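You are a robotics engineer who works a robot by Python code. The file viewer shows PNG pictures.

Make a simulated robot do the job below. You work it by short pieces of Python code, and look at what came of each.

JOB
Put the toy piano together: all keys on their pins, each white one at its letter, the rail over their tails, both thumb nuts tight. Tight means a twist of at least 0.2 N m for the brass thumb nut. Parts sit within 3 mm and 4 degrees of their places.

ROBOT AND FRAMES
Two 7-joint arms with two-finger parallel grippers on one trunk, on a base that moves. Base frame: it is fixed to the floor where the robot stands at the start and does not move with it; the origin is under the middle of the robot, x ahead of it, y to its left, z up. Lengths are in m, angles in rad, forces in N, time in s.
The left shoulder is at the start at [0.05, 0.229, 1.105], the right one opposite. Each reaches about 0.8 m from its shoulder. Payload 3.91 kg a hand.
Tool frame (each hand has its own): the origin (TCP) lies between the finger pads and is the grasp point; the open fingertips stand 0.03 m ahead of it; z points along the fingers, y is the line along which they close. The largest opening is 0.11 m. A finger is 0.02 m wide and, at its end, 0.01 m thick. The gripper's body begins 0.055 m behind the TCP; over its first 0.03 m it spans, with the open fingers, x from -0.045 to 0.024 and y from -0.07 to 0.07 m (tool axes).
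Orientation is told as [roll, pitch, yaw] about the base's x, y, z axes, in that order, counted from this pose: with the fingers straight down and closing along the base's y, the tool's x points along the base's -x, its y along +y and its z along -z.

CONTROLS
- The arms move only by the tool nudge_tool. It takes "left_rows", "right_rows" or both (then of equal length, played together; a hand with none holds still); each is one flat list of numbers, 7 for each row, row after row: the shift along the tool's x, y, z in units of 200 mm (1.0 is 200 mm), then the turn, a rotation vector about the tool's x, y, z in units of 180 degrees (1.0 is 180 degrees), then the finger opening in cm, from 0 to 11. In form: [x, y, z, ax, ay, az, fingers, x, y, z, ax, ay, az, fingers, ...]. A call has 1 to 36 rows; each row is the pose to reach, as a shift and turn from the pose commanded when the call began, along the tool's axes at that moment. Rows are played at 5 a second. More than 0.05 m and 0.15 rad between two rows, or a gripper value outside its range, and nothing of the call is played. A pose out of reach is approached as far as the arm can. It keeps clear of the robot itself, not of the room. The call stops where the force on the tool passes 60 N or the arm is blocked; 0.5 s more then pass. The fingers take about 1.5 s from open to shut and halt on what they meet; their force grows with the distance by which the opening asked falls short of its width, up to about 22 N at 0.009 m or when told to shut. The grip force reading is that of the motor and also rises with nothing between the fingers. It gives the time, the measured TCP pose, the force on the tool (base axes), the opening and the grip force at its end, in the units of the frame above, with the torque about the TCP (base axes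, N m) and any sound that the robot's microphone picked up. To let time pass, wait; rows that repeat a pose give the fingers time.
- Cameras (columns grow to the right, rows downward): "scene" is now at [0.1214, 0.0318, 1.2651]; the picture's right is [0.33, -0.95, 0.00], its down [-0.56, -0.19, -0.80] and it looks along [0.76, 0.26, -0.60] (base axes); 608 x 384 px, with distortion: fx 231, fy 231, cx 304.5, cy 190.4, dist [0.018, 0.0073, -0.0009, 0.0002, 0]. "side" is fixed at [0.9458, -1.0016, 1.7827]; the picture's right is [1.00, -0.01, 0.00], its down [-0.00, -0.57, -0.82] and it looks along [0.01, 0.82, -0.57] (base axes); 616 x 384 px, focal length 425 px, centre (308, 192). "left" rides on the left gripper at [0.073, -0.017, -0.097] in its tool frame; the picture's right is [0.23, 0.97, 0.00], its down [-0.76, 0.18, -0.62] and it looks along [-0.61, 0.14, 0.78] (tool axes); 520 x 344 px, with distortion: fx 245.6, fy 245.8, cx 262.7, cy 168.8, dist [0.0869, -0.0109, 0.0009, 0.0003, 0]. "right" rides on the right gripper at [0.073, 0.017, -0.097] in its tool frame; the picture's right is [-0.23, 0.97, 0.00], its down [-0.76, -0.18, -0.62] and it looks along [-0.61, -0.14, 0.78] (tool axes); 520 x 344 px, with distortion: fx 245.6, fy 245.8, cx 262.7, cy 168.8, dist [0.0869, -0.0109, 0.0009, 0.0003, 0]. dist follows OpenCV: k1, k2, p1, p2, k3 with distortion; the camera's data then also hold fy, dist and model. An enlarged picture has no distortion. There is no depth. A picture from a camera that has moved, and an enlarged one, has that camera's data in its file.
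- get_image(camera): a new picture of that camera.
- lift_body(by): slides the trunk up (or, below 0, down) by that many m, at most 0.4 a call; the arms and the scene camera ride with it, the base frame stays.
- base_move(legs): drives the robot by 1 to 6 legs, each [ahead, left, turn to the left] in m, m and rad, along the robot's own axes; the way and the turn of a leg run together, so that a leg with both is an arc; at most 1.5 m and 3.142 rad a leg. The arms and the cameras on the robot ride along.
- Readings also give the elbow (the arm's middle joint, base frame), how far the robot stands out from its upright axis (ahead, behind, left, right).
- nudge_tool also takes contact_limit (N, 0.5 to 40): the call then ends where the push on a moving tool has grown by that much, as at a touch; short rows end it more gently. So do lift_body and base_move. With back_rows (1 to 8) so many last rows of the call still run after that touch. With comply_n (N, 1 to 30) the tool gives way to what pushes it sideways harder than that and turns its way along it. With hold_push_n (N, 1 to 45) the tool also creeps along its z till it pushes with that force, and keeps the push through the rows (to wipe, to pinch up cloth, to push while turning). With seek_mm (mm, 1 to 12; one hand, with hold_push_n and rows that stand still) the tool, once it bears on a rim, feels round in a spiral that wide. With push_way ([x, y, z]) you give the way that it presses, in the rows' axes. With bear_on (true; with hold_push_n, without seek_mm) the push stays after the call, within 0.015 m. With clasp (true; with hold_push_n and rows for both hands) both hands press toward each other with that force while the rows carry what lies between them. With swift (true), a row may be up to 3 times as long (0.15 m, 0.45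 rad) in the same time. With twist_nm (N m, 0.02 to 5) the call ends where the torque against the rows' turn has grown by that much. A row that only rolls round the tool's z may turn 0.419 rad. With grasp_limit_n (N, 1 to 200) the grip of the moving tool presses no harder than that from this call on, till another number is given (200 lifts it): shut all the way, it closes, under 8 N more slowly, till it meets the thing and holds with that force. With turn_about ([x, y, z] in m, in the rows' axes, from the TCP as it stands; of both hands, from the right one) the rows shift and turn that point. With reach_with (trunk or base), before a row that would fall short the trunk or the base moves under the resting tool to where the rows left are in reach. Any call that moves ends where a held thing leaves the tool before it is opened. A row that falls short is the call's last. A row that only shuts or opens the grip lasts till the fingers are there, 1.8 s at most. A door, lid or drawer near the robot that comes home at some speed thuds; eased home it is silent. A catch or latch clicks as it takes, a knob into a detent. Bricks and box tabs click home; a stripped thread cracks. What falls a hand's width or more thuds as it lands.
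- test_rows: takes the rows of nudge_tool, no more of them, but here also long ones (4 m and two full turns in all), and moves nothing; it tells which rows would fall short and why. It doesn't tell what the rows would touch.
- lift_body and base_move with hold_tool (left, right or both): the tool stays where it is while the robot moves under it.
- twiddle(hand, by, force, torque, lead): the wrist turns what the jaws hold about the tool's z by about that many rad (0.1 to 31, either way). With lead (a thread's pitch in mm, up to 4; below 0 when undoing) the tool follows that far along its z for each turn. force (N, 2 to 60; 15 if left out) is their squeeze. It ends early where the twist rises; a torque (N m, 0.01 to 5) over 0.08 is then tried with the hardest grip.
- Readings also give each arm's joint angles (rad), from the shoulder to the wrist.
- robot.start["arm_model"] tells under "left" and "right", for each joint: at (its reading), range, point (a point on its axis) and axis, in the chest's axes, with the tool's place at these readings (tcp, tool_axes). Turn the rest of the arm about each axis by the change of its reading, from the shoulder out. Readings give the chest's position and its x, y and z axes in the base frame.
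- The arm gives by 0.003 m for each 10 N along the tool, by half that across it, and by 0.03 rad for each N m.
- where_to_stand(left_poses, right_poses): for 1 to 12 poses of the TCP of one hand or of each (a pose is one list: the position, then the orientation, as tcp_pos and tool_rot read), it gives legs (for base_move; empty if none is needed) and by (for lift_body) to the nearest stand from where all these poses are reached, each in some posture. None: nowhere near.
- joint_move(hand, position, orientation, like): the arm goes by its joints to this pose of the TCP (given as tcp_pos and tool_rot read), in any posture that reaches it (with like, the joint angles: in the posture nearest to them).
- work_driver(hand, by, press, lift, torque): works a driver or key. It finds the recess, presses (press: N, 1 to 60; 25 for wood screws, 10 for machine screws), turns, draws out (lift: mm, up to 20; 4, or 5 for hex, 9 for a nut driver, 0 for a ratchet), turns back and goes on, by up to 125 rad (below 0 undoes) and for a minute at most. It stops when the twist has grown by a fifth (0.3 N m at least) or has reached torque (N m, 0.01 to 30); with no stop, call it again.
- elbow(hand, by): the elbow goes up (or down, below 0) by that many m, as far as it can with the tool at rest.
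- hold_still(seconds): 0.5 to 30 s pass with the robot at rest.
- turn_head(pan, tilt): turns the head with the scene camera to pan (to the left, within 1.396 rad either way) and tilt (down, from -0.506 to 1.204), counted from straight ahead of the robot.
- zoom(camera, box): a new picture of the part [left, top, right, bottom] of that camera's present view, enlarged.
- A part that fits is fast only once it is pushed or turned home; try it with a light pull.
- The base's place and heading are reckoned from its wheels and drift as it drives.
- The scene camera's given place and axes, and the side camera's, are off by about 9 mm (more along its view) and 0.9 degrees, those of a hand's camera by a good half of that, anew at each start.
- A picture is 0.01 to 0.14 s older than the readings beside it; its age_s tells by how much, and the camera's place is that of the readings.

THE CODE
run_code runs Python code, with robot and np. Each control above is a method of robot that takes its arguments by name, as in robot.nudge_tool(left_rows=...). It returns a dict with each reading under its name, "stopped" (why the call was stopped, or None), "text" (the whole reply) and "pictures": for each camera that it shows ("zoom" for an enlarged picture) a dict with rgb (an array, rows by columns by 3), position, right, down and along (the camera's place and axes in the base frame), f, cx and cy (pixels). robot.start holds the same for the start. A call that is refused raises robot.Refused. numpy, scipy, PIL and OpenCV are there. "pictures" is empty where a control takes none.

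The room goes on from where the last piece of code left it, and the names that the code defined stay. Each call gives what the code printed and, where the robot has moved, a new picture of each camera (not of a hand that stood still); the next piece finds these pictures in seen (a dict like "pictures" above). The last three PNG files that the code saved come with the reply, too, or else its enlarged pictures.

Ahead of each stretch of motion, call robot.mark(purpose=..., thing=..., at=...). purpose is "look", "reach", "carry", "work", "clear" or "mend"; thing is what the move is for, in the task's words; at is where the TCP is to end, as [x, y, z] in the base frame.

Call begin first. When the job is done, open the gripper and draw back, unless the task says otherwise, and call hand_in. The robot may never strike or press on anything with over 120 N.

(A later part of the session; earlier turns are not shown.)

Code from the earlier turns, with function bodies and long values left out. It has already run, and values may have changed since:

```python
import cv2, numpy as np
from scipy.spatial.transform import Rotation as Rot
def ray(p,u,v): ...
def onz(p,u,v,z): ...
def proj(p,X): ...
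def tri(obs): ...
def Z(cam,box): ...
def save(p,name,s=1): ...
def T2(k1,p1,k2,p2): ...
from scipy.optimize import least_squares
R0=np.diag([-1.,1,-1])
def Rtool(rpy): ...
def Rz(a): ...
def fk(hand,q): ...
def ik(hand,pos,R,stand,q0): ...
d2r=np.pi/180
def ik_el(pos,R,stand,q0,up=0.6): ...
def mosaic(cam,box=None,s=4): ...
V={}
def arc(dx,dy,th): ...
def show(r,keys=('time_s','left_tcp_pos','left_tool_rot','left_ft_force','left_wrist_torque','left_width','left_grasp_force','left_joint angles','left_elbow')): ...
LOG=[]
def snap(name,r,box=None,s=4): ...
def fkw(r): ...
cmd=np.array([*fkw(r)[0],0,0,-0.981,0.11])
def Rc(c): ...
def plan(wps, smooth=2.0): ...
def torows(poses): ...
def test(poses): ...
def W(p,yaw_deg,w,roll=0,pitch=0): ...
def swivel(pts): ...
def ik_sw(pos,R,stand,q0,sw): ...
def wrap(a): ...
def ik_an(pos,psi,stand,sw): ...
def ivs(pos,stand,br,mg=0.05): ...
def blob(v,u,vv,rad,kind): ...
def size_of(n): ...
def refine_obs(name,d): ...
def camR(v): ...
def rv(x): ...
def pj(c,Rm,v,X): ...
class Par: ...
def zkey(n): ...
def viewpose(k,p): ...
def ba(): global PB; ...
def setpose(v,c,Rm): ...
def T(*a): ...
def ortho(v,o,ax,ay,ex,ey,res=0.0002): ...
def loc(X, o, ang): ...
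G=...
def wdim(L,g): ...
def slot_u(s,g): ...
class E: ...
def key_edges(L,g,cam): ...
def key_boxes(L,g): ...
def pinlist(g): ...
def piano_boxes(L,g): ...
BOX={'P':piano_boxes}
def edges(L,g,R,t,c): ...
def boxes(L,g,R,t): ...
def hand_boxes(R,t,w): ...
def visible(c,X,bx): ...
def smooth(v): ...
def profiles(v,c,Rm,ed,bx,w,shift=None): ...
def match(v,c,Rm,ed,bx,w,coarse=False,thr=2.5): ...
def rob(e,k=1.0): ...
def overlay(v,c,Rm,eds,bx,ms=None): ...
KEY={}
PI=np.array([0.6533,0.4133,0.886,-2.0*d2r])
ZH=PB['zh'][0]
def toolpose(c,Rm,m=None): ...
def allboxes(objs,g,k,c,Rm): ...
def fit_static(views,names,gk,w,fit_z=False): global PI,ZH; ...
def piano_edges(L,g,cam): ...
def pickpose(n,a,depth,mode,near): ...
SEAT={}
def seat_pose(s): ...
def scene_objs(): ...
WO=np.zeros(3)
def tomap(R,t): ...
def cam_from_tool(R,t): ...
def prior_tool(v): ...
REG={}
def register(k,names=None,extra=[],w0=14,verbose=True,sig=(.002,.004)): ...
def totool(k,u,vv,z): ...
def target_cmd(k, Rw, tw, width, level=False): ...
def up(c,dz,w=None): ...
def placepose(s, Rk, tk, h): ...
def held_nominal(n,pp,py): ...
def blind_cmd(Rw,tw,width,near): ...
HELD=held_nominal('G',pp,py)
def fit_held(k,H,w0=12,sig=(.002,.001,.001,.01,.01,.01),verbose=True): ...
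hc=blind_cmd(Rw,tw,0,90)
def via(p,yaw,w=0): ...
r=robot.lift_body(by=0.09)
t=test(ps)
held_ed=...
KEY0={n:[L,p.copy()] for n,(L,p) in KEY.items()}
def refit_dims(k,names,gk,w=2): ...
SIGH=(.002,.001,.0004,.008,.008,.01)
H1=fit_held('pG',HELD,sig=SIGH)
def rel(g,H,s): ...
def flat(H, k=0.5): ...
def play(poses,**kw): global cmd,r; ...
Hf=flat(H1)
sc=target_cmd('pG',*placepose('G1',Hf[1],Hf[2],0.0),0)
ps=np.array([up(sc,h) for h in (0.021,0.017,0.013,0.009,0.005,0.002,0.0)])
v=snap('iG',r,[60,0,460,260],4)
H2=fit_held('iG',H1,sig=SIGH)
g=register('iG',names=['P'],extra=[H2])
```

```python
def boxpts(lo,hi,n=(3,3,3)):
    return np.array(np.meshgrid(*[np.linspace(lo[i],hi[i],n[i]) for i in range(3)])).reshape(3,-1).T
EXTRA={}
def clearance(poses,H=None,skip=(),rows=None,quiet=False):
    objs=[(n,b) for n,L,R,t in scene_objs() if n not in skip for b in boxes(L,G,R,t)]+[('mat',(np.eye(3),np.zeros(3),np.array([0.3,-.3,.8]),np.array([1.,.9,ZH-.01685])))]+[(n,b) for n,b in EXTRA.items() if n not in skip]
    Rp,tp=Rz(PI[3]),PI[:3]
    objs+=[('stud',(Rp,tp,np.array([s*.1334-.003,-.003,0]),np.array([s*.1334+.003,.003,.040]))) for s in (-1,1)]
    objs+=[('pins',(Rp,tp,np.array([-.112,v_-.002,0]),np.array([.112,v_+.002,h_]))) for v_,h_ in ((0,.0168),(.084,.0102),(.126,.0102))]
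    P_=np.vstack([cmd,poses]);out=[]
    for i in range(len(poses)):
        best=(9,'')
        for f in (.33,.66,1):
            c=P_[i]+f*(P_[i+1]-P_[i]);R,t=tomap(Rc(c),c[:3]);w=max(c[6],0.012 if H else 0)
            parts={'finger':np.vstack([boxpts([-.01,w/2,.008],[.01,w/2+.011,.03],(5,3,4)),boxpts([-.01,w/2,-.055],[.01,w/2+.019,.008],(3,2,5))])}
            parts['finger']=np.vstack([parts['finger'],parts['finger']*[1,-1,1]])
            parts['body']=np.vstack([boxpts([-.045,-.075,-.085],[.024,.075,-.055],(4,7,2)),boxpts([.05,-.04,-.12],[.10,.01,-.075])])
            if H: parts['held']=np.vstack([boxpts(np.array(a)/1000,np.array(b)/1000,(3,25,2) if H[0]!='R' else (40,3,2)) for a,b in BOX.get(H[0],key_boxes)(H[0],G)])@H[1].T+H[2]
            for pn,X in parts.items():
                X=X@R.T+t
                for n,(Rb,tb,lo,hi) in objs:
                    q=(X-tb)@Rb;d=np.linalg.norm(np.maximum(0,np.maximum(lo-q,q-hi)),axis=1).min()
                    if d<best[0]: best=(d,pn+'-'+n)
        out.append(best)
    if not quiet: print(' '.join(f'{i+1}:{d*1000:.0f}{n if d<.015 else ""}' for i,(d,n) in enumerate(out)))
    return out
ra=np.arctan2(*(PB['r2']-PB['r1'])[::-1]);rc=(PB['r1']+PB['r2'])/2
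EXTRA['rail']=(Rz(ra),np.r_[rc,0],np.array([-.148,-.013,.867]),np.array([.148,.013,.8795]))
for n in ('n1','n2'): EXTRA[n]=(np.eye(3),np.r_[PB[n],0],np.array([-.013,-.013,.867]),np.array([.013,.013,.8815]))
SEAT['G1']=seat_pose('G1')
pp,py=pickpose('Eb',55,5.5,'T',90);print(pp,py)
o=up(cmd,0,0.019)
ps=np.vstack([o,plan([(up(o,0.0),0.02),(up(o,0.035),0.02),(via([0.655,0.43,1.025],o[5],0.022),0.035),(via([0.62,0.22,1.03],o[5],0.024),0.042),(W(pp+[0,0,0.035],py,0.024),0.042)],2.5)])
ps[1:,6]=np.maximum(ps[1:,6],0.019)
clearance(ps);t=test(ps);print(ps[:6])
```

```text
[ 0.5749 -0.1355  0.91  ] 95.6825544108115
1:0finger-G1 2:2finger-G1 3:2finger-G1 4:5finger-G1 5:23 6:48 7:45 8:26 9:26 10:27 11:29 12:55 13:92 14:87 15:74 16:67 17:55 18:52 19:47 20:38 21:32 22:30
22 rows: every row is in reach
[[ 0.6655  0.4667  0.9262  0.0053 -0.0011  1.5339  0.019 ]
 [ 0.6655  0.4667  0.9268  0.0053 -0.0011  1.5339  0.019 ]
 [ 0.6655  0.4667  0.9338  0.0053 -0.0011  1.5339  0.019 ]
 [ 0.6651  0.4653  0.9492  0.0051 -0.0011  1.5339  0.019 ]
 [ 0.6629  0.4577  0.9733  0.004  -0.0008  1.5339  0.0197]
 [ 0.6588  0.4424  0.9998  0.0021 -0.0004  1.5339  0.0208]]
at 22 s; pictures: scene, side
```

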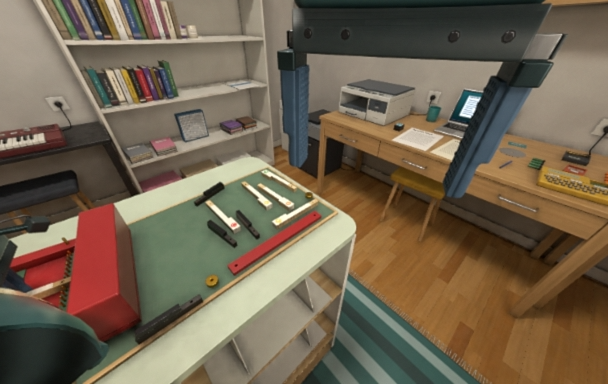

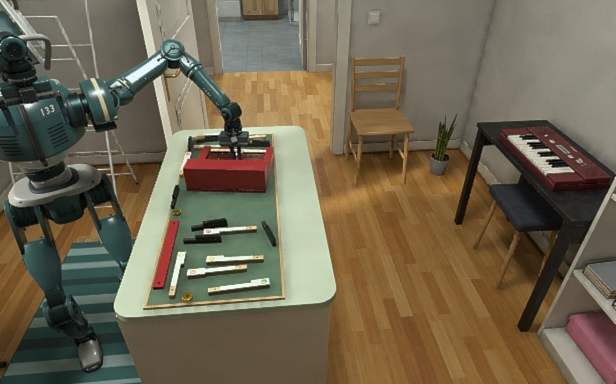

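```python
def check_seat(k,slots):
    g=REG[k];v=V[k];c,Rm=g['c'],g['Rm']
    for s in slots:
        L='k' if '#' in s else s[0];R0_,t0_=SEAT[s];x=np.zeros(6);lo=key_edges(L,G,None);Rs,ts=seat_pose(s)
        def pose(x): return R0_@rv(x[3:]),t0_+R0_@x[:3]
        for it,w in enumerate((9,4,2)):
            ed=edges(L,G,*pose(x),c);keep=~np.isin(ed[4],['bot']);ed=[a[keep] for a in ed];m=match(v,c,Rm,ed,g['bx'],w,coarse=it==0)
            if len(m[0])<12: break
            def res(x):
                R,t=pose(x);return ((pj(c,Rm,v,lo[0][keep][m[0]]@R.T+t)-m[1])*m[2]).sum(1)
            o=least_squares(lambda x:np.r_[rob(res(x),3 if it==0 else .7)*m[3],x/np.array([.0005,.0005,.002,.02,.02,.01])],x,x_scale=.001);x=o.x
        if len(m[0])<12: print(s,'not seen');continue
        R,t=pose(x);a=.084 if L=='k' else .126;sd=np.sqrt(np.diag(np.linalg.inv(o.jac.T@o.jac)))
        print(s,'n',len(m[0]),'med',round(np.median(abs(res(x))),2),'hole',np.round(Rs.T@(t-ts)*1000,2),'front',np.round((Rs.T@(t+R@[0,a,0]-ts)-[0,a,0])*1000,2),'deg',np.round(Rot.from_matrix(Rs.T@R).as_rotvec()/d2r,2),'sdz',round(sd[2]*1000,2),round(sd[3]/d2r,2))
def release(thing,w,dz=0.028):
    robot.mark(purpose='clear',thing=thing,at=[float(x) for x in up(cmd,dz)[:3]])
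    o=up(cmd,0,w);play(np.array([o,up(o,0.004),up(o,0.016),up(o,dz)]))
release('white key G',0.019)
v=snap('rG',r,[120,0,400,240],4);g=register('rG',names=['P']);check_seat('rG',['G1']);save(v,'s1.png')
robot.mark(purpose='reach',thing='white key E',at=[float(x) for x in pp])
ps=plan([(via([0.655,0.44,1.025],cmd[5],0.022),0.035),(via([0.62,0.22,1.03],cmd[5],0.024),0.042),(W(pp+[0,0,0.035],py,0.024),0.042)],2.5)
cl=clearance(ps);t=test(ps)
if 'every row' in t['text'] and min(cl)[0]>0.012:
    play(ps);v=snap('hEb',r,[60,0,460,260],4);g=register('hEb');save(overlay(v,g['c'],g['Rm'],g['eds'],g['bx']),'s2.png')
```

```text
stopped: None | time_s=23.1 tcp_pos=[0.6661, 0.4681, 0.9559] tool_rot=[0.004, -0.004, 1.53] ft_force=[-0.6, 0.5, 1.1] wrist_torque=[0.0, 0.0, -0.01] width=0.019 grasp_force=0.1 joint angles=[0.74, 2.117, -1.381, 1.738, -1.211, 0.993, -1.072] elbow=[0.4359, 0.5805, 1.3063]
rG n 203 med 0.26 | tool-reading mm [ 0.88 -0.47 -0.12] deg [ 0.12  0.01 -0.  ] | tool-cmd mm [1.1  0.65 0.85] deg [ 0.11  0.26 -0.1 ] | sd [0.08 0.15 0.14] [0.06 0.02 0.01]
G1 n 92 med 0.08 hole [-0.36  0.25  0.68] front [0.45 0.24 0.39] deg [-0.14  0.   -0.37] sdz 0.52 0.23
1:22 2:33 3:55 4:45 5:26 6:27 7:28 8:30 9:57 10:94 11:86 12:74 13:66 14:55 15:52 16:46 17:37 18:32 19:30
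19 rows: every row is in reach
stopped: None | time_s=27.5 tcp_pos=[0.5752, -0.1344, 0.9461] tool_rot=[-0.002, -0.001, 1.673] ft_force=[-0.3, 0.7, 0.2] wrist_torque=[-0.02, 0.01, 0.02] width=0.023 grasp_force=0.0 joint angles=[1.288, 0.321, -1.068, 0.778, -2.054, 1.655, -0.119] elbow=[0.4903, 0.1537, 1.1225]
hEb n 266 med 0.11 | tool-reading mm [-2.43 -0.22 -0.48] deg [-0.1  -0.1  -0.28] | tool-cmd mm [-2.51  0.75  1.17] deg [ 0.05 -0.19 -0.11] | sd [0.12 0.1  0.09] [0.04 0.04 0.01]
at 27 s; pictures: scene, left, side, s1.png, s2.png
```

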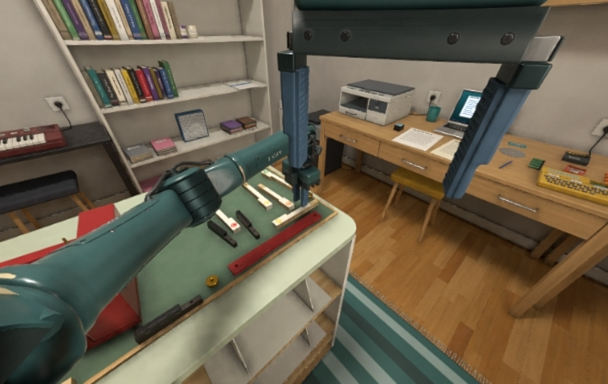

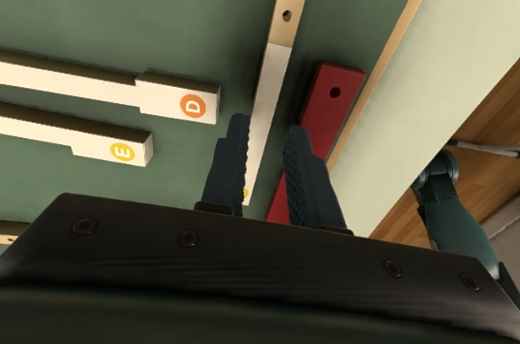

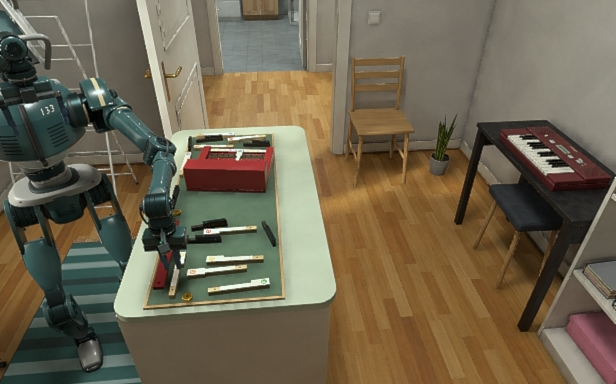

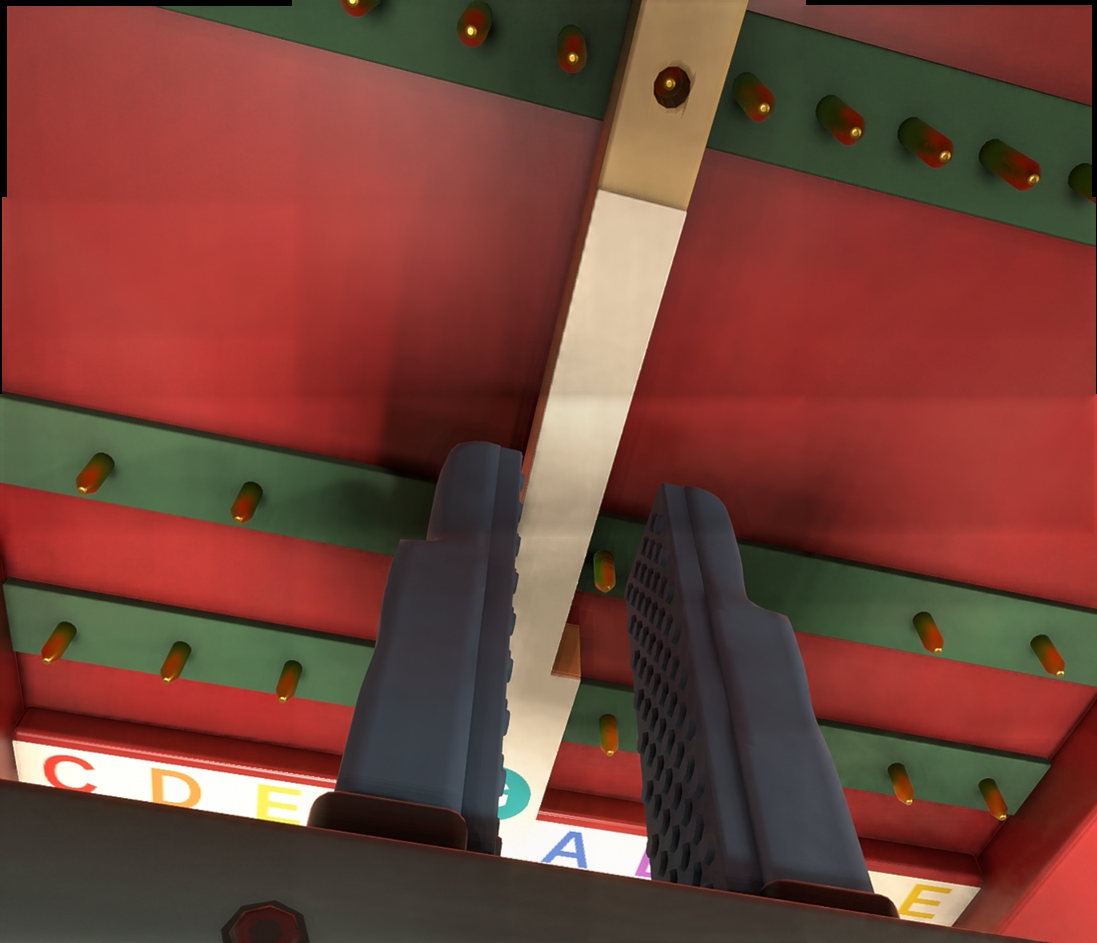

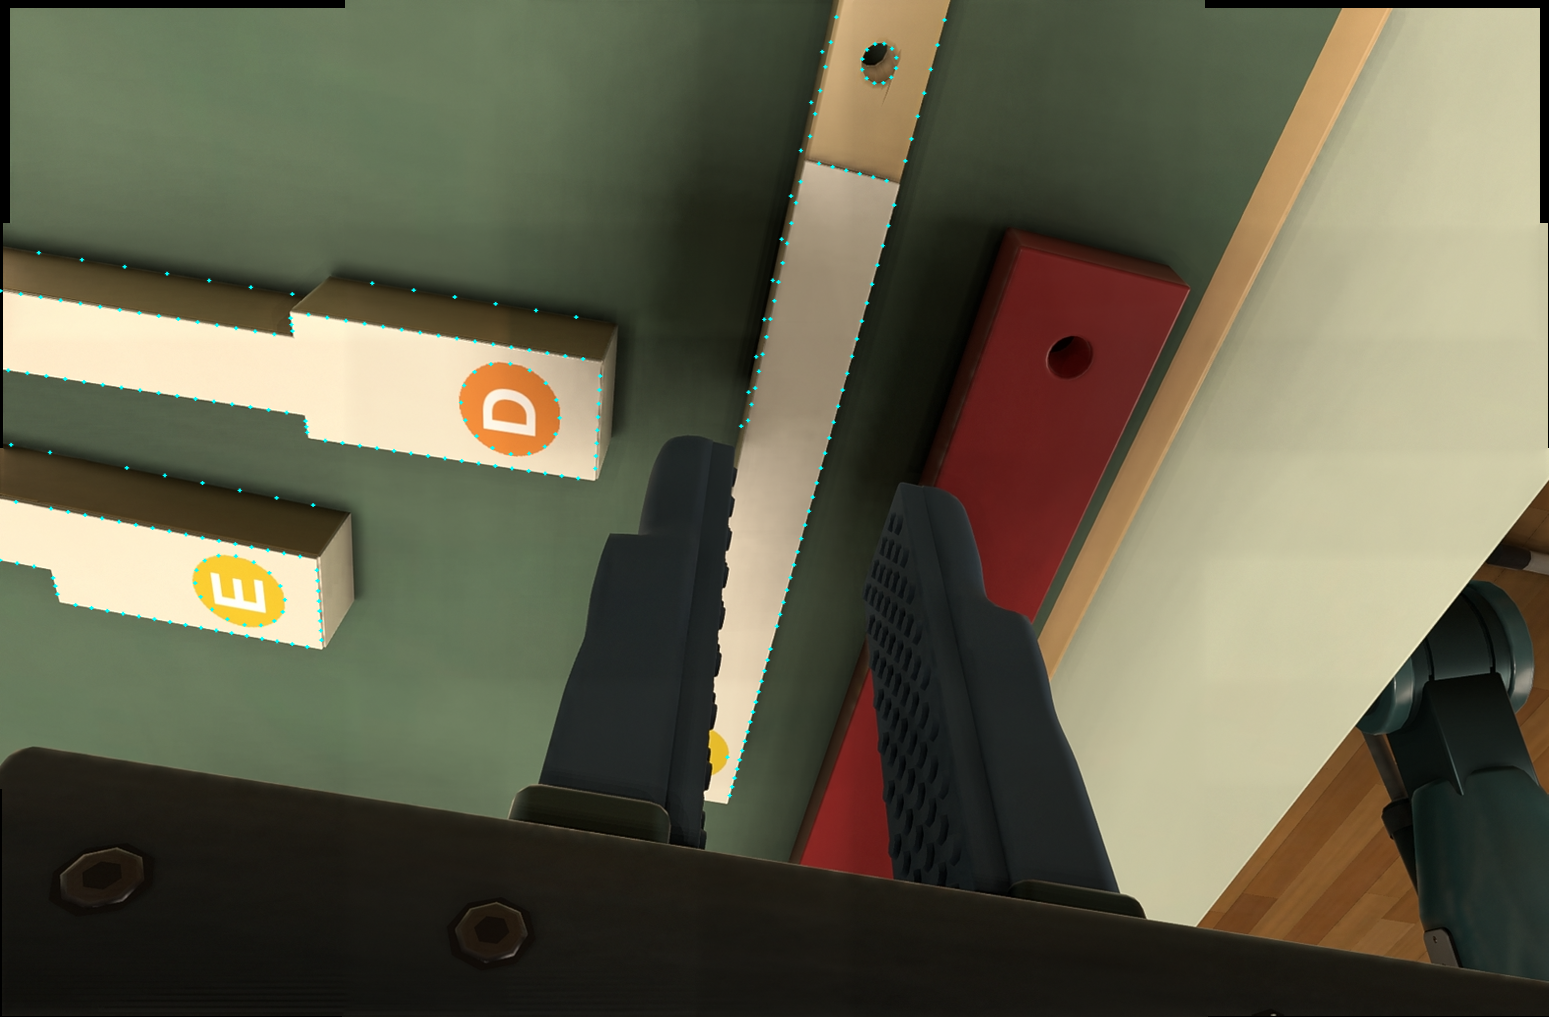

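```python
ZO=0.0009;STAND=['hG','gG','pG','rG','hEb']
def update_WO(keys=None):
    global WO,ZO
    keys=keys or STAND
    A=np.array([V[k]['cmd'][:3] for k in keys]);B=np.array([REG[k]['t'] for k in keys]);ya=np.array([Rot.from_matrix(REG[k]['R']@Rc(V[k]['cmd']).T).as_rotvec()[2] for k in keys])
    def f(x): return np.r_[((A@Rz(x[2]).T)[:,:2]+x[:2]-B[:,:2]).ravel()/.0005,wrap(ya-x[2])/.004]
    WO=least_squares(f,WO).x;ZO=float(np.mean(B[:,2]-A[:,2]));print('WO',WO,'ZO',round(ZO,4),'res',np.round(abs(f(WO)[:2*len(keys)]).max()*.5,2))
def blind_cmd(Rw,tw,width,near):
    Rb=Rz(-WO[2]);p=Rb@(tw-[WO[0],WO[1],ZO]);a,b,y=Rot.from_matrix(Rb@Rw@R0.T).as_euler('XYZ')
    return np.array([*p,a,b,near*d2r+wrap(y-near*d2r),width])
update_WO()
SIGH=(.001,.001,.0002,.004,.0025,.01)
def grasp(n,pp,py,wopen):
    global HELD
    gc=target_cmd('h'+n,Rtool([0,0,py*d2r]),pp,wopen)
    ps=plan([(up(gc,0.018),0.02),(gc,0.012)],1.5)
    cl=clearance(ps,skip=[n])
    if min(cl)[0]<0.0015: print('too tight');return False
    play(np.vstack([ps,up(gc,0,0.0)]))
    v=snap('g'+n,r,[60,0,460,260],4);L,p=KEY[n]
    g=register('g'+n,names=[q for q in KEY if q!=n]+['P'],sig=(.001,.002))
    H=(L,g['R'].T@Rz(p[2]),g['R'].T@(np.array([p[0],p[1],ZH])-g['t']))
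    print('from scene',np.round(H[2]*1000,2))
    HELD=fit_held('g'+n,H,sig=SIGH);print('held hole',np.round(HELD[2]*1000,2),'grip depth',round(30-(HELD[2]+HELD[1]@[0,abs(HELD[2][0]),(G['bh'] if L=='k' else G['tiv'])/1000])[2]*1000,2))
    save(v,'s1.png');return True
def carry_plan(slot,near,lift=0.03,cross=None,h=0.0225,zc=1.03,extra=[]):
    Rw,tw=placepose(slot,HELD[1],HELD[2],h);hc=blind_cmd(Rw,tw,0,near);c=cmd
    wps=[(up(c,lift),0.02)]+extra
    if cross is None: cross=c[1]<0.3
    if cross:
        f=np.clip((0.13-c[1])/(hc[1]-c[1]),0.1,0.5);m=c+(hc-c)*f;m[2]=zc+0.005;m[3:5]=0
        e=hc.copy();e[2]=zc;e[1]+=0.004
        wps+=[(m,0.04),(e,0.04),(hc,0.025)]
    else:
        m=c+(hc-c)*.2;m[2]=hc[2]+0.03;e=up(hc,0.025);wps+=[(m,0.03),(e,0.04),(hc,0.02)]
    return plan(wps,2.5),hc
if grasp('Eb',pp,py,0.022):
    ps,hc=carry_plan('E2',90);clearance(ps,HELD,skip=['Eb']);t=test(ps)
```

```text
WO [-0.0011  0.0034 -0.0046] ZO 0.001 res 0.83
1:26 2:13finger-Da 3:10finger-Da 4:10finger-Da
stopped: None | time_s=29.2 tcp_pos=[0.5783, -0.1364, 0.9092] tool_rot=[0.006, 0.004, 1.672] ft_force=[-0.2, 0.6, 0.4] wrist_torque=[0.02, 0.0, -0.01] width=0.0134 grasp_force=22.3 joint angles=[1.248, 0.293, -1.082, 0.695, -2.059, 1.567, -0.164] elbow=[0.4844, 0.149, 1.1081]
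gEb n 106 med 0.12 | tool-reading mm [-0.4  -0.9  -0.45] deg [ 0.   -0.11  0.26] | tool-cmd mm [ 0.   -0.99  0.37] deg [-0.17 -0.02  0.24] | sd [0.22 0.1  0.16] [0.05 0.07 0.05]
from scene [53.83  0.73 24.94]
held n 72 med 0.2 shift mm [-0.03 -0.73 -0.08] deg [-0.02  0.04  0.01] sd [0.05 0.04 0.17] [0.17 0.14 0.05]
held hole [53.8   0.01 24.83] grip depth 6.38
1:1held-mat 2:8held-mat 3:20 4:27 5:29 6:40 7:55 8:67 9:80 10:72 11:38 12:22 13:22 14:21 15:20 16:20 17:19 18:17 19:18 20:28 21:14held-stud 22:9held-P 23:4held-P
23 rows: every row is in reach
at 29 s; pictures: scene, left, side, s1.png
```

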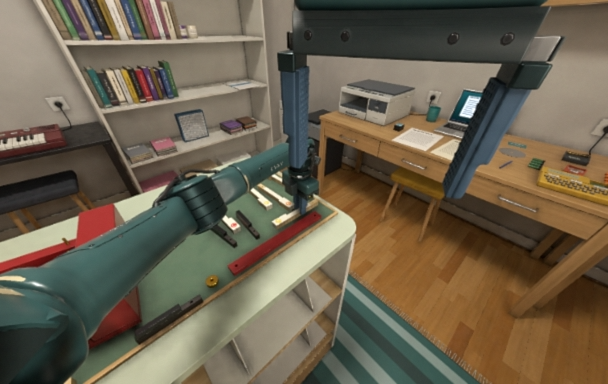

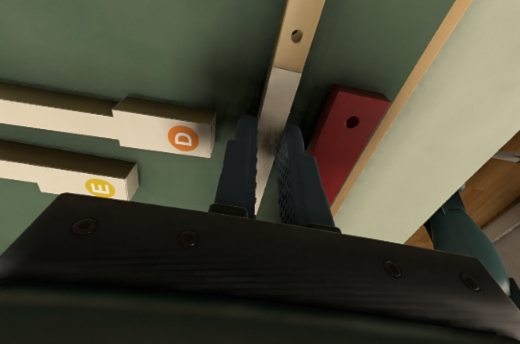

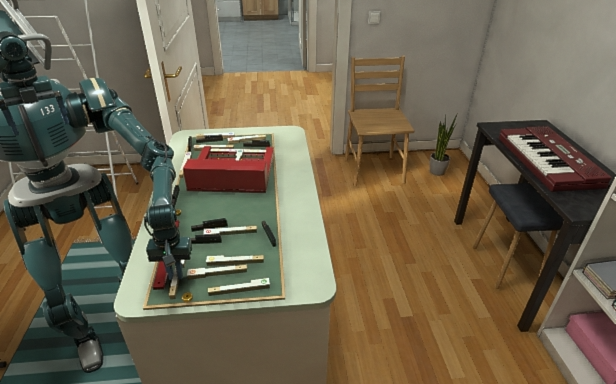

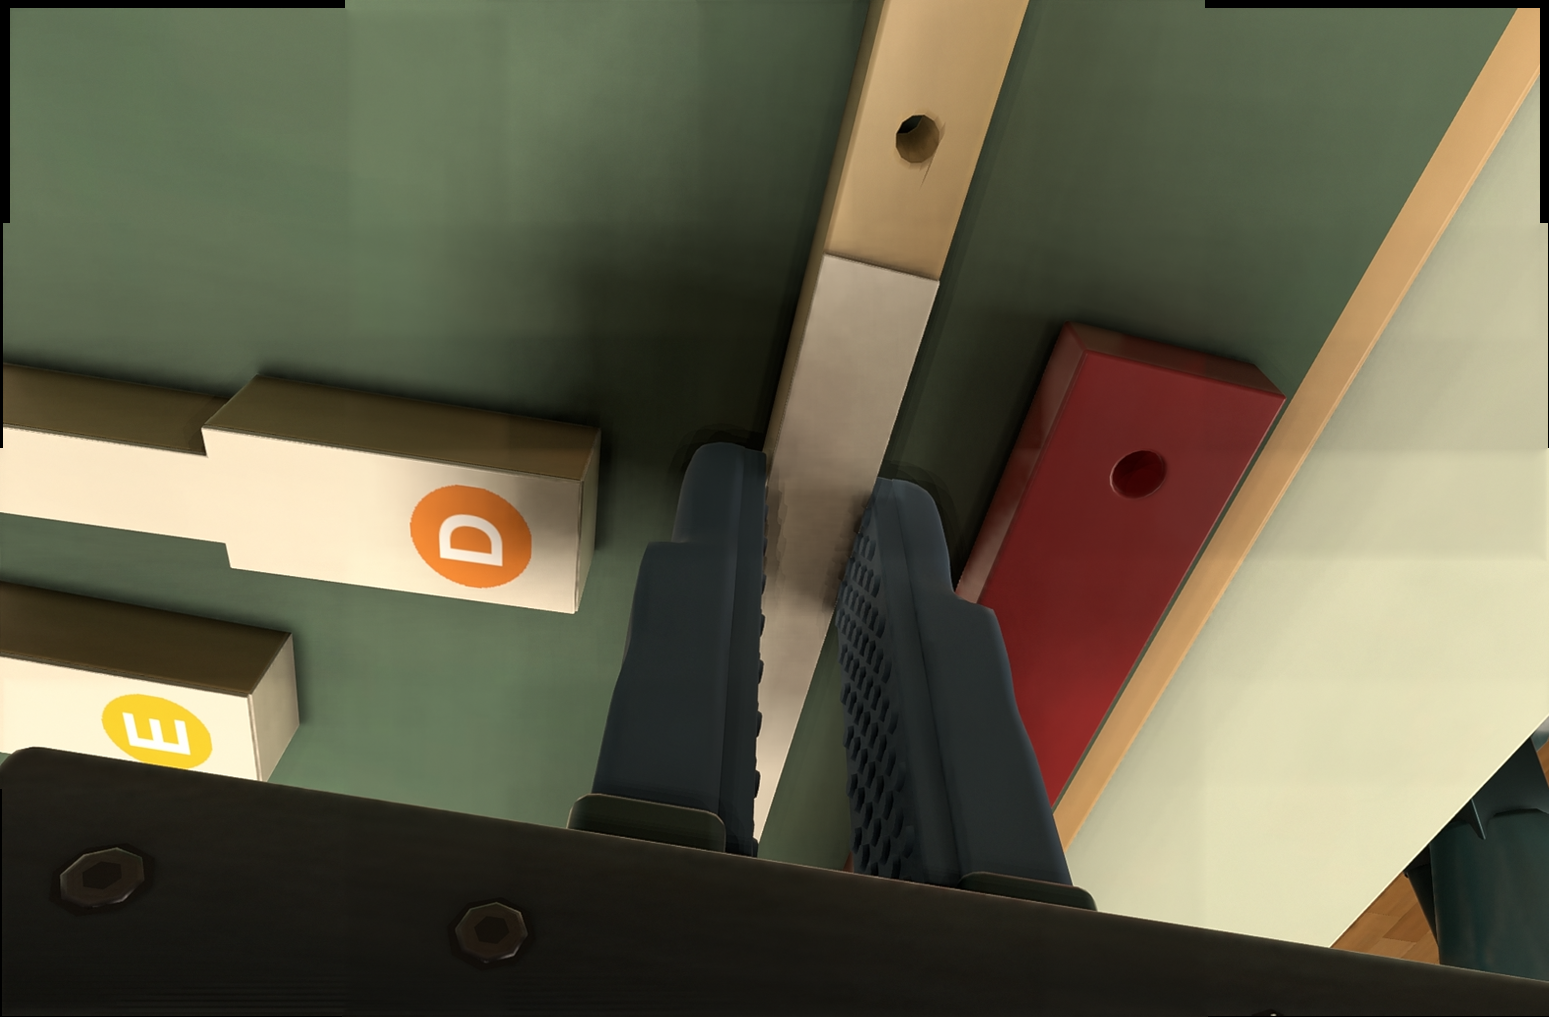

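```python
def carry(n,slot,ps,hc,thing):
    global HELD
    robot.mark(purpose='carry',thing=thing,at=[float(x) for x in up(hc,-0.02)[:3]])
    KEY.pop(n,None);play(ps);return look_held('p'+n,slot)
def look_held(k,slot):
    global HELD
    v=snap(k,r,[60,0,460,260],4)
    HELD=fit_held(k,HELD,sig=SIGH);g=register(k,names=['P'],extra=[HELD]);rel(g,HELD,slot)
    save(overlay(v,g['c'],g['Rm'],g['eds']+[held_ed(g,HELD)],g['bx']),'s1.png');return g
g=carry('Eb','E2',ps,hc,'white key E')
```

```text
stopped: None | time_s=34.2 tcp_pos=[0.5446, 0.4701, 0.9509] tool_rot=[0.007, 0.005, 1.54] ft_force=[0.5, -0.1, -0.4] wrist_torque=[-0.03, 0.01, 0.01] width=0.0134 grasp_force=21.7 joint angles=[1.121, 2.398, -1.665, 2.197, -1.518, 1.056, -0.85] elbow=[0.3417, 0.6362, 1.2879]
held n 72 med 0.2 shift mm [ 0.11 -0.04 -0.16] deg [0.09 0.06 0.05] sd [0.05 0.04 0.17] [0.15 0.14 0.05]
pEb n 124 med 0.2 | tool-reading mm [-0.85 -1.53 -0.13] deg [-0.08  0.12  0.29] | tool-cmd mm [-0.01 -0.    0.81] deg [-0.14  0.38  0.2 ] | sd [0.18 0.18 0.21] [0.07 0.06 0.01]
key vs seat: hole mm [ 0.02 -0.18 22.7 ] front pin [-0.33 -0.18 22.22] deg [-0.22  0.28  0.16]
at 34 s; pictures: scene, left, side, s1.png
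```

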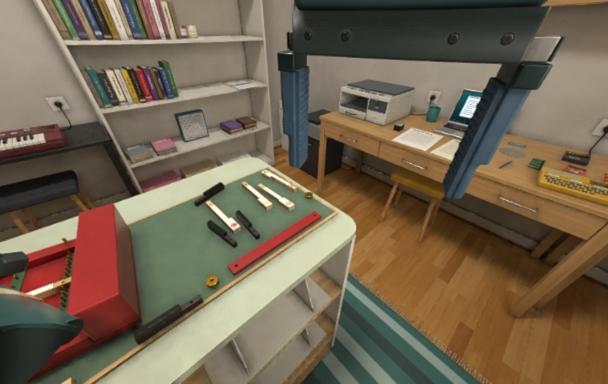

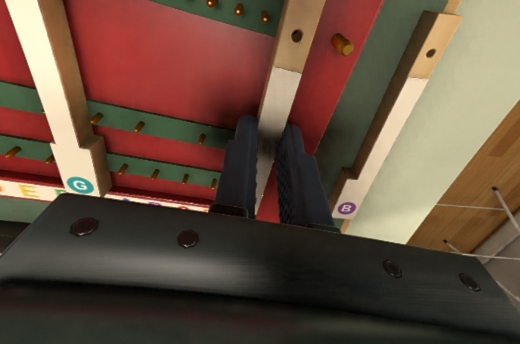

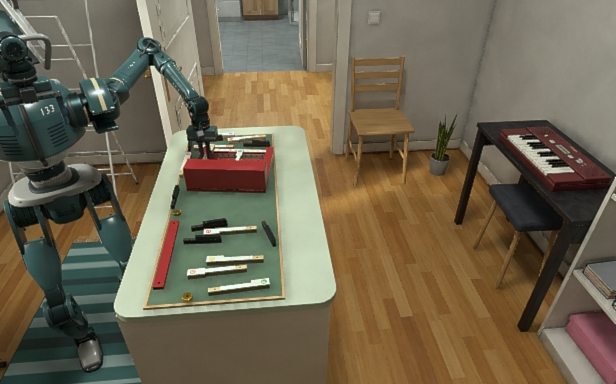

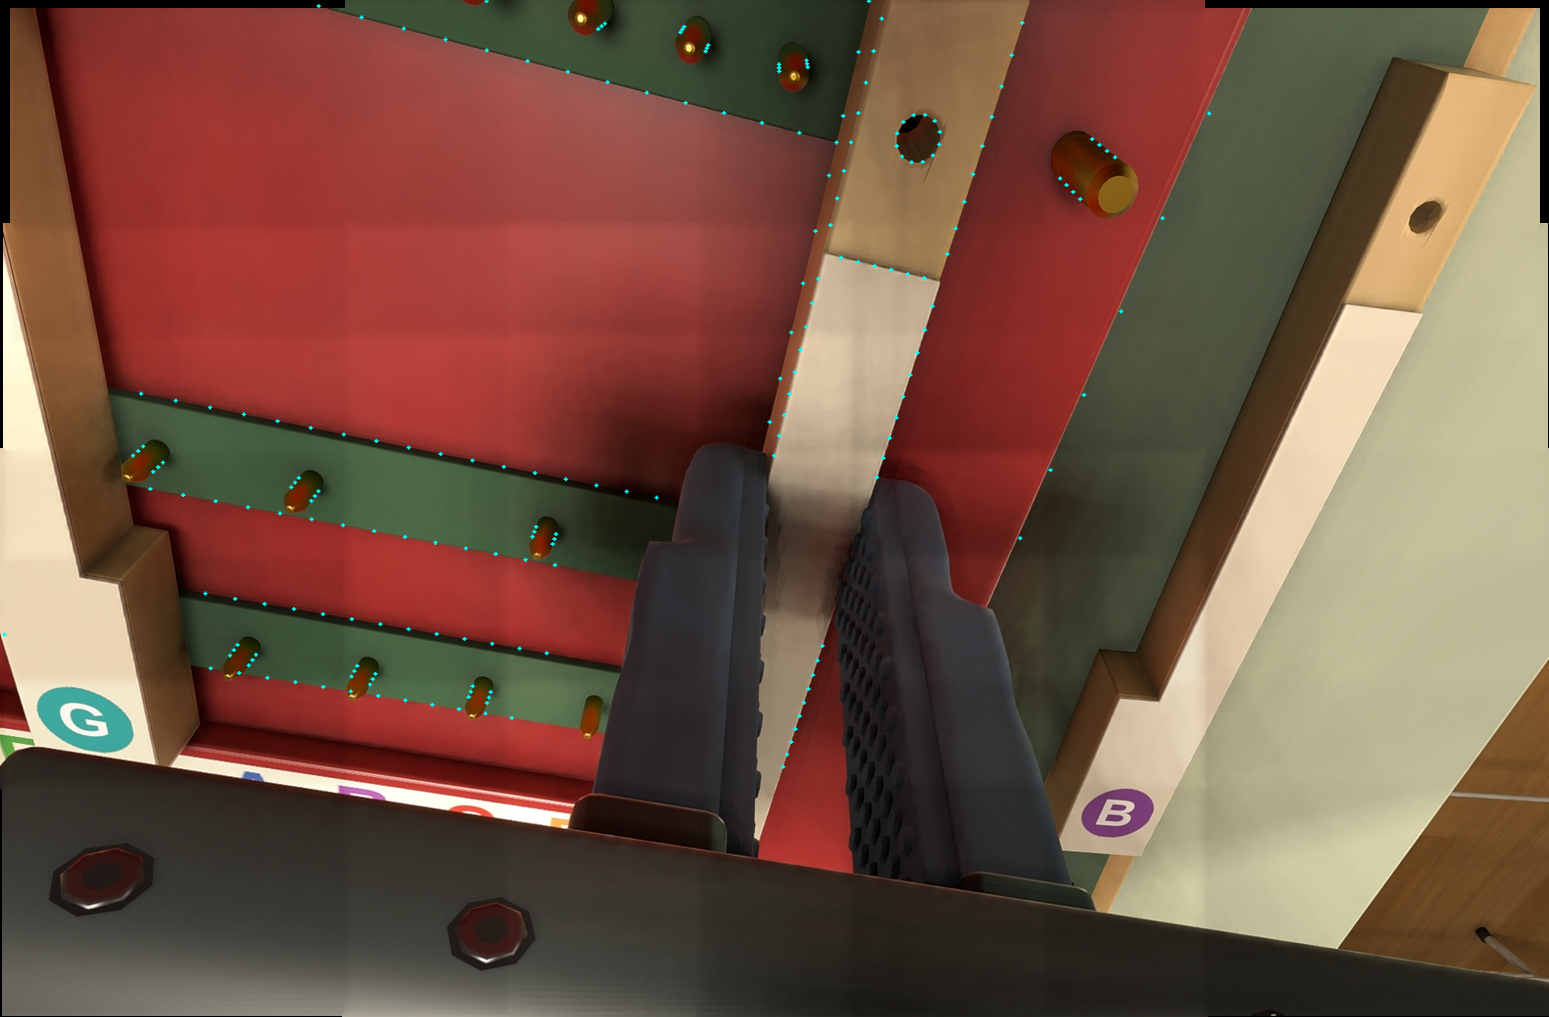

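```python
def insert(n,slot,h,du=0.0,lim=4,k=None,tag='i'):
    k=k or 'p'+n
    Rw,tw=placepose(slot,HELD[1],HELD[2],h);tw=tw+Rz(PI[3])@[du,0,0]
    sc=target_cmd(k,Rw,tw,0);top=cmd[2]-sc[2]
    hs=[top-0.0008]+list(np.linspace(top-0.0008,0,max(2,int(np.ceil(top/0.004))+1))[1:]) if top>0.002 else [0]
    play(np.array([up(sc,x) for x in hs]),contact_limit=lim)
    return look_held(tag+n,slot)
g=insert('Eb','E2',0.0068,du=0.0002)
```

```text
!! time_s: 35.9
stopped: stopped in row 5 (left hand): the force on the tool changed by as much as was asked; the commanded pose now lies on the row's line, as far along as the tool got | time_s=35.9 tcp_pos=[0.5439, 0.469, 0.9369] tool_rot=[0.003, -0.002, 1.542] ft_force=[0.3, 0.2, 0.5] wrist_torque=[0.0, 0.01, 0.02] width=0.0134 grasp_force=21.8 joint angles=[1.115, 2.37, -1.705, 2.194, -1.56, 1.016, -0.822] elbow=[0.349, 0.6324, 1.2858]
held n 72 med 0.14 shift mm [ 0.03 -0.02 -0.12] deg [0.   0.05 0.04] sd [0.05 0.04 0.17] [0.15 0.14 0.04]
iEb n 128 med 0.25 | tool-reading mm [-0.48 -0.46 -0.  ] deg [-0.06  0.03  0.33] | tool-cmd mm [ 0.23 -0.47 -0.08] deg [0.04 0.32 0.36] | sd [0.15 0.14 0.18] [0.06 0.06 0.01]
key vs seat: hole mm [ 0.6  -0.41  9.17] front pin [ 0.35 -0.41  9.46] deg [ 0.13 -0.06  0.11]
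at 36 s; pictures: scene, left, side, s1.png
```

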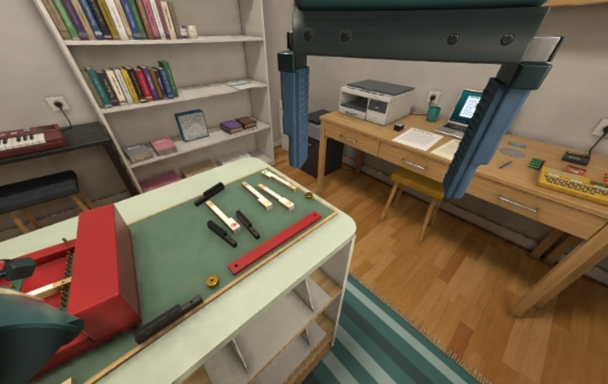

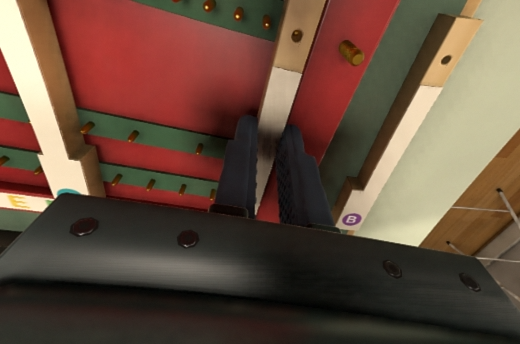

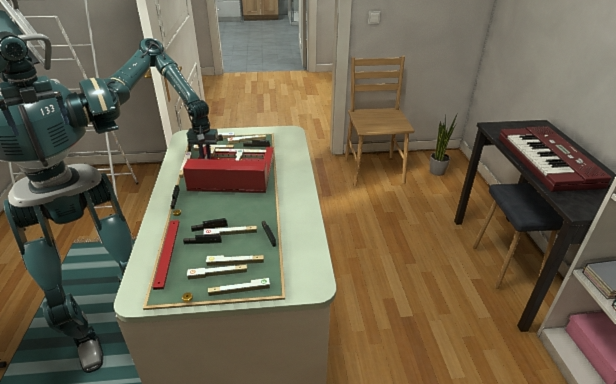

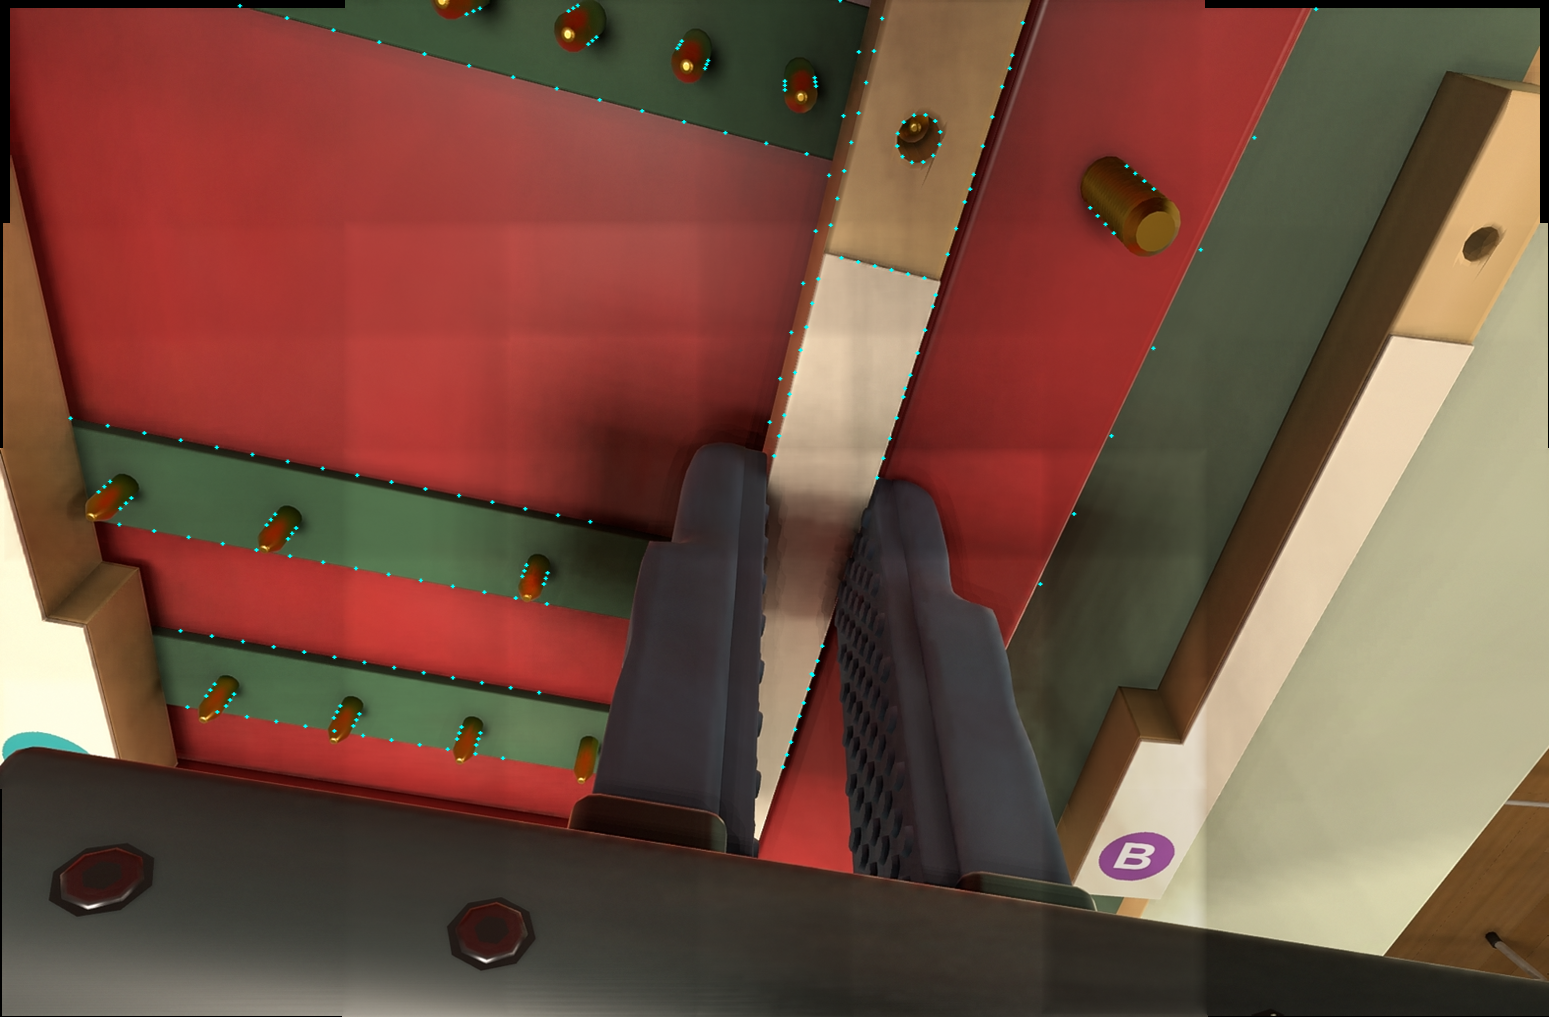

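```python
g=insert('Eb','E2',0.0066,k='iEb',lim=5,tag='j')
```

```text
!! time_s: 37.0
stopped: stopped in row 2 (left hand): the force on the tool changed by as much as was asked; the commanded pose now lies on the row's line, as far along as the tool got | time_s=37.0 tcp_pos=[0.544, 0.4708, 0.9361] tool_rot=[0.001, 0.0, 1.542] ft_force=[0.1, 0.4, 0.0] wrist_torque=[0.02, 0.0, 0.03] width=0.0134 grasp_force=21.8 joint angles=[1.114, 2.374, -1.707, 2.196, -1.56, 1.012, -0.822] elbow=[0.3465, 0.6341, 1.286]
held n 72 med 0.12 shift mm [ 0.03 -0.02 -0.09] deg [-0.02  0.04  0.  ] sd [0.05 0.04 0.17] [0.15 0.14 0.04]
jEb n 124 med 0.23 | tool-reading mm [-0.37 -1.09 -0.61] deg [-0.12  0.03  0.29] | tool-cmd mm [-0.05 -0.56  0.48] deg [0.02 0.17 0.45] | sd [0.15 0.14 0.19] [0.06 0.06 0.01]
key vs seat: hole mm [ 0.07 -0.25  9.38] front pin [-0.22 -0.25  9.34] deg [-0.02 -0.15  0.13]
at 37 s; pictures: scene, side, s1.png
```

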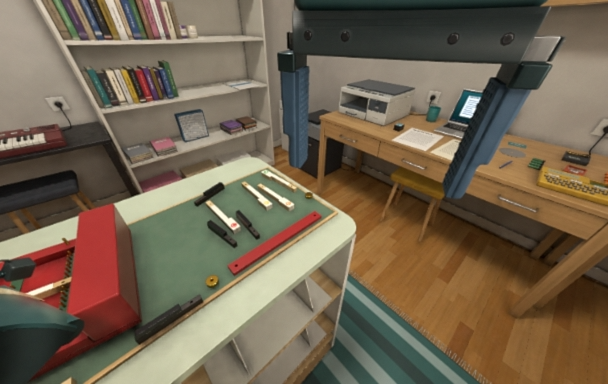

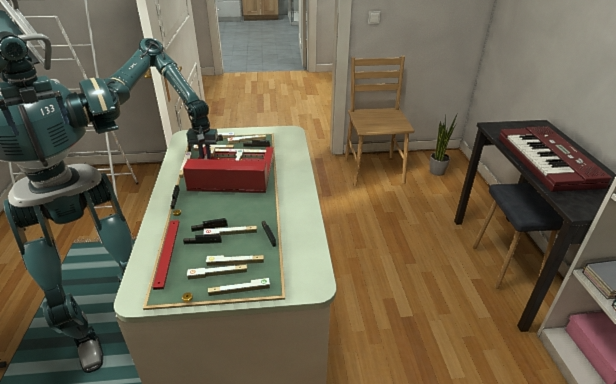

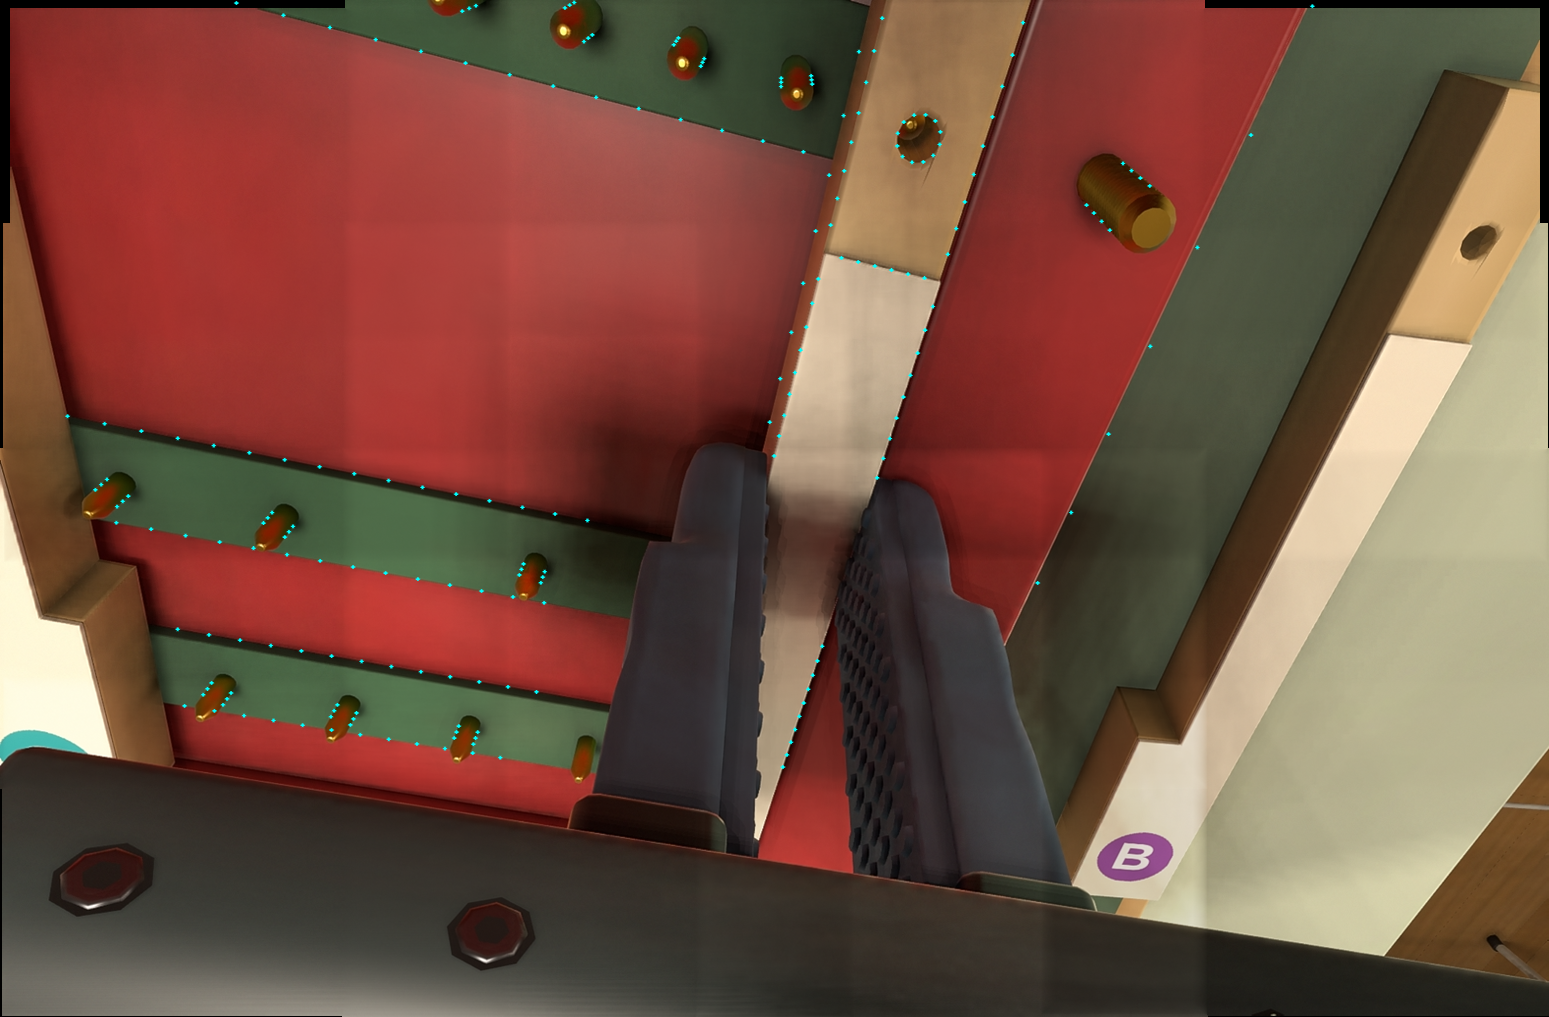

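```python
def finish(n,slot,thing,w):
    release(thing,w);SEAT[slot]=seat_pose(slot)
    v=snap('r'+n,r,[120,0,400,240],4);g=register('r'+n,names=['P']);check_seat('r'+n,[slot]);save(v,'s1.png')
finish('Eb','E2','white key E',0.018)
```

```text
stopped: None | time_s=38.2 tcp_pos=[0.5432, 0.4703, 0.9662] tool_rot=[0.001, 0.0, 1.542] ft_force=[0.0, -0.2, -0.3] wrist_torque=[0.0, 0.01, -0.02] width=0.0173 grasp_force=0.0 joint angles=[1.1, 2.429, -1.609, 2.217, -1.485, 1.08, -0.859] elbow=[0.3332, 0.6358, 1.2958]
rEb n 121 med 0.2 | tool-reading mm [-0.63 -0.97  0.36] deg [-0.16  0.09  0.31] | tool-cmd mm [-0.8   0.16  1.61] deg [-0.06  0.19  0.45] | sd [0.24 0.19 0.22] [0.07 0.08 0.02]
E2 n 78 med 0.07 hole [ 0.15 -0.24  1.47] front [-0.04 -0.24  0.92] deg [-0.25  0.26  0.09] sdz 0.58 0.82
at 38 s; pictures: scene, left, side, s1.png
```

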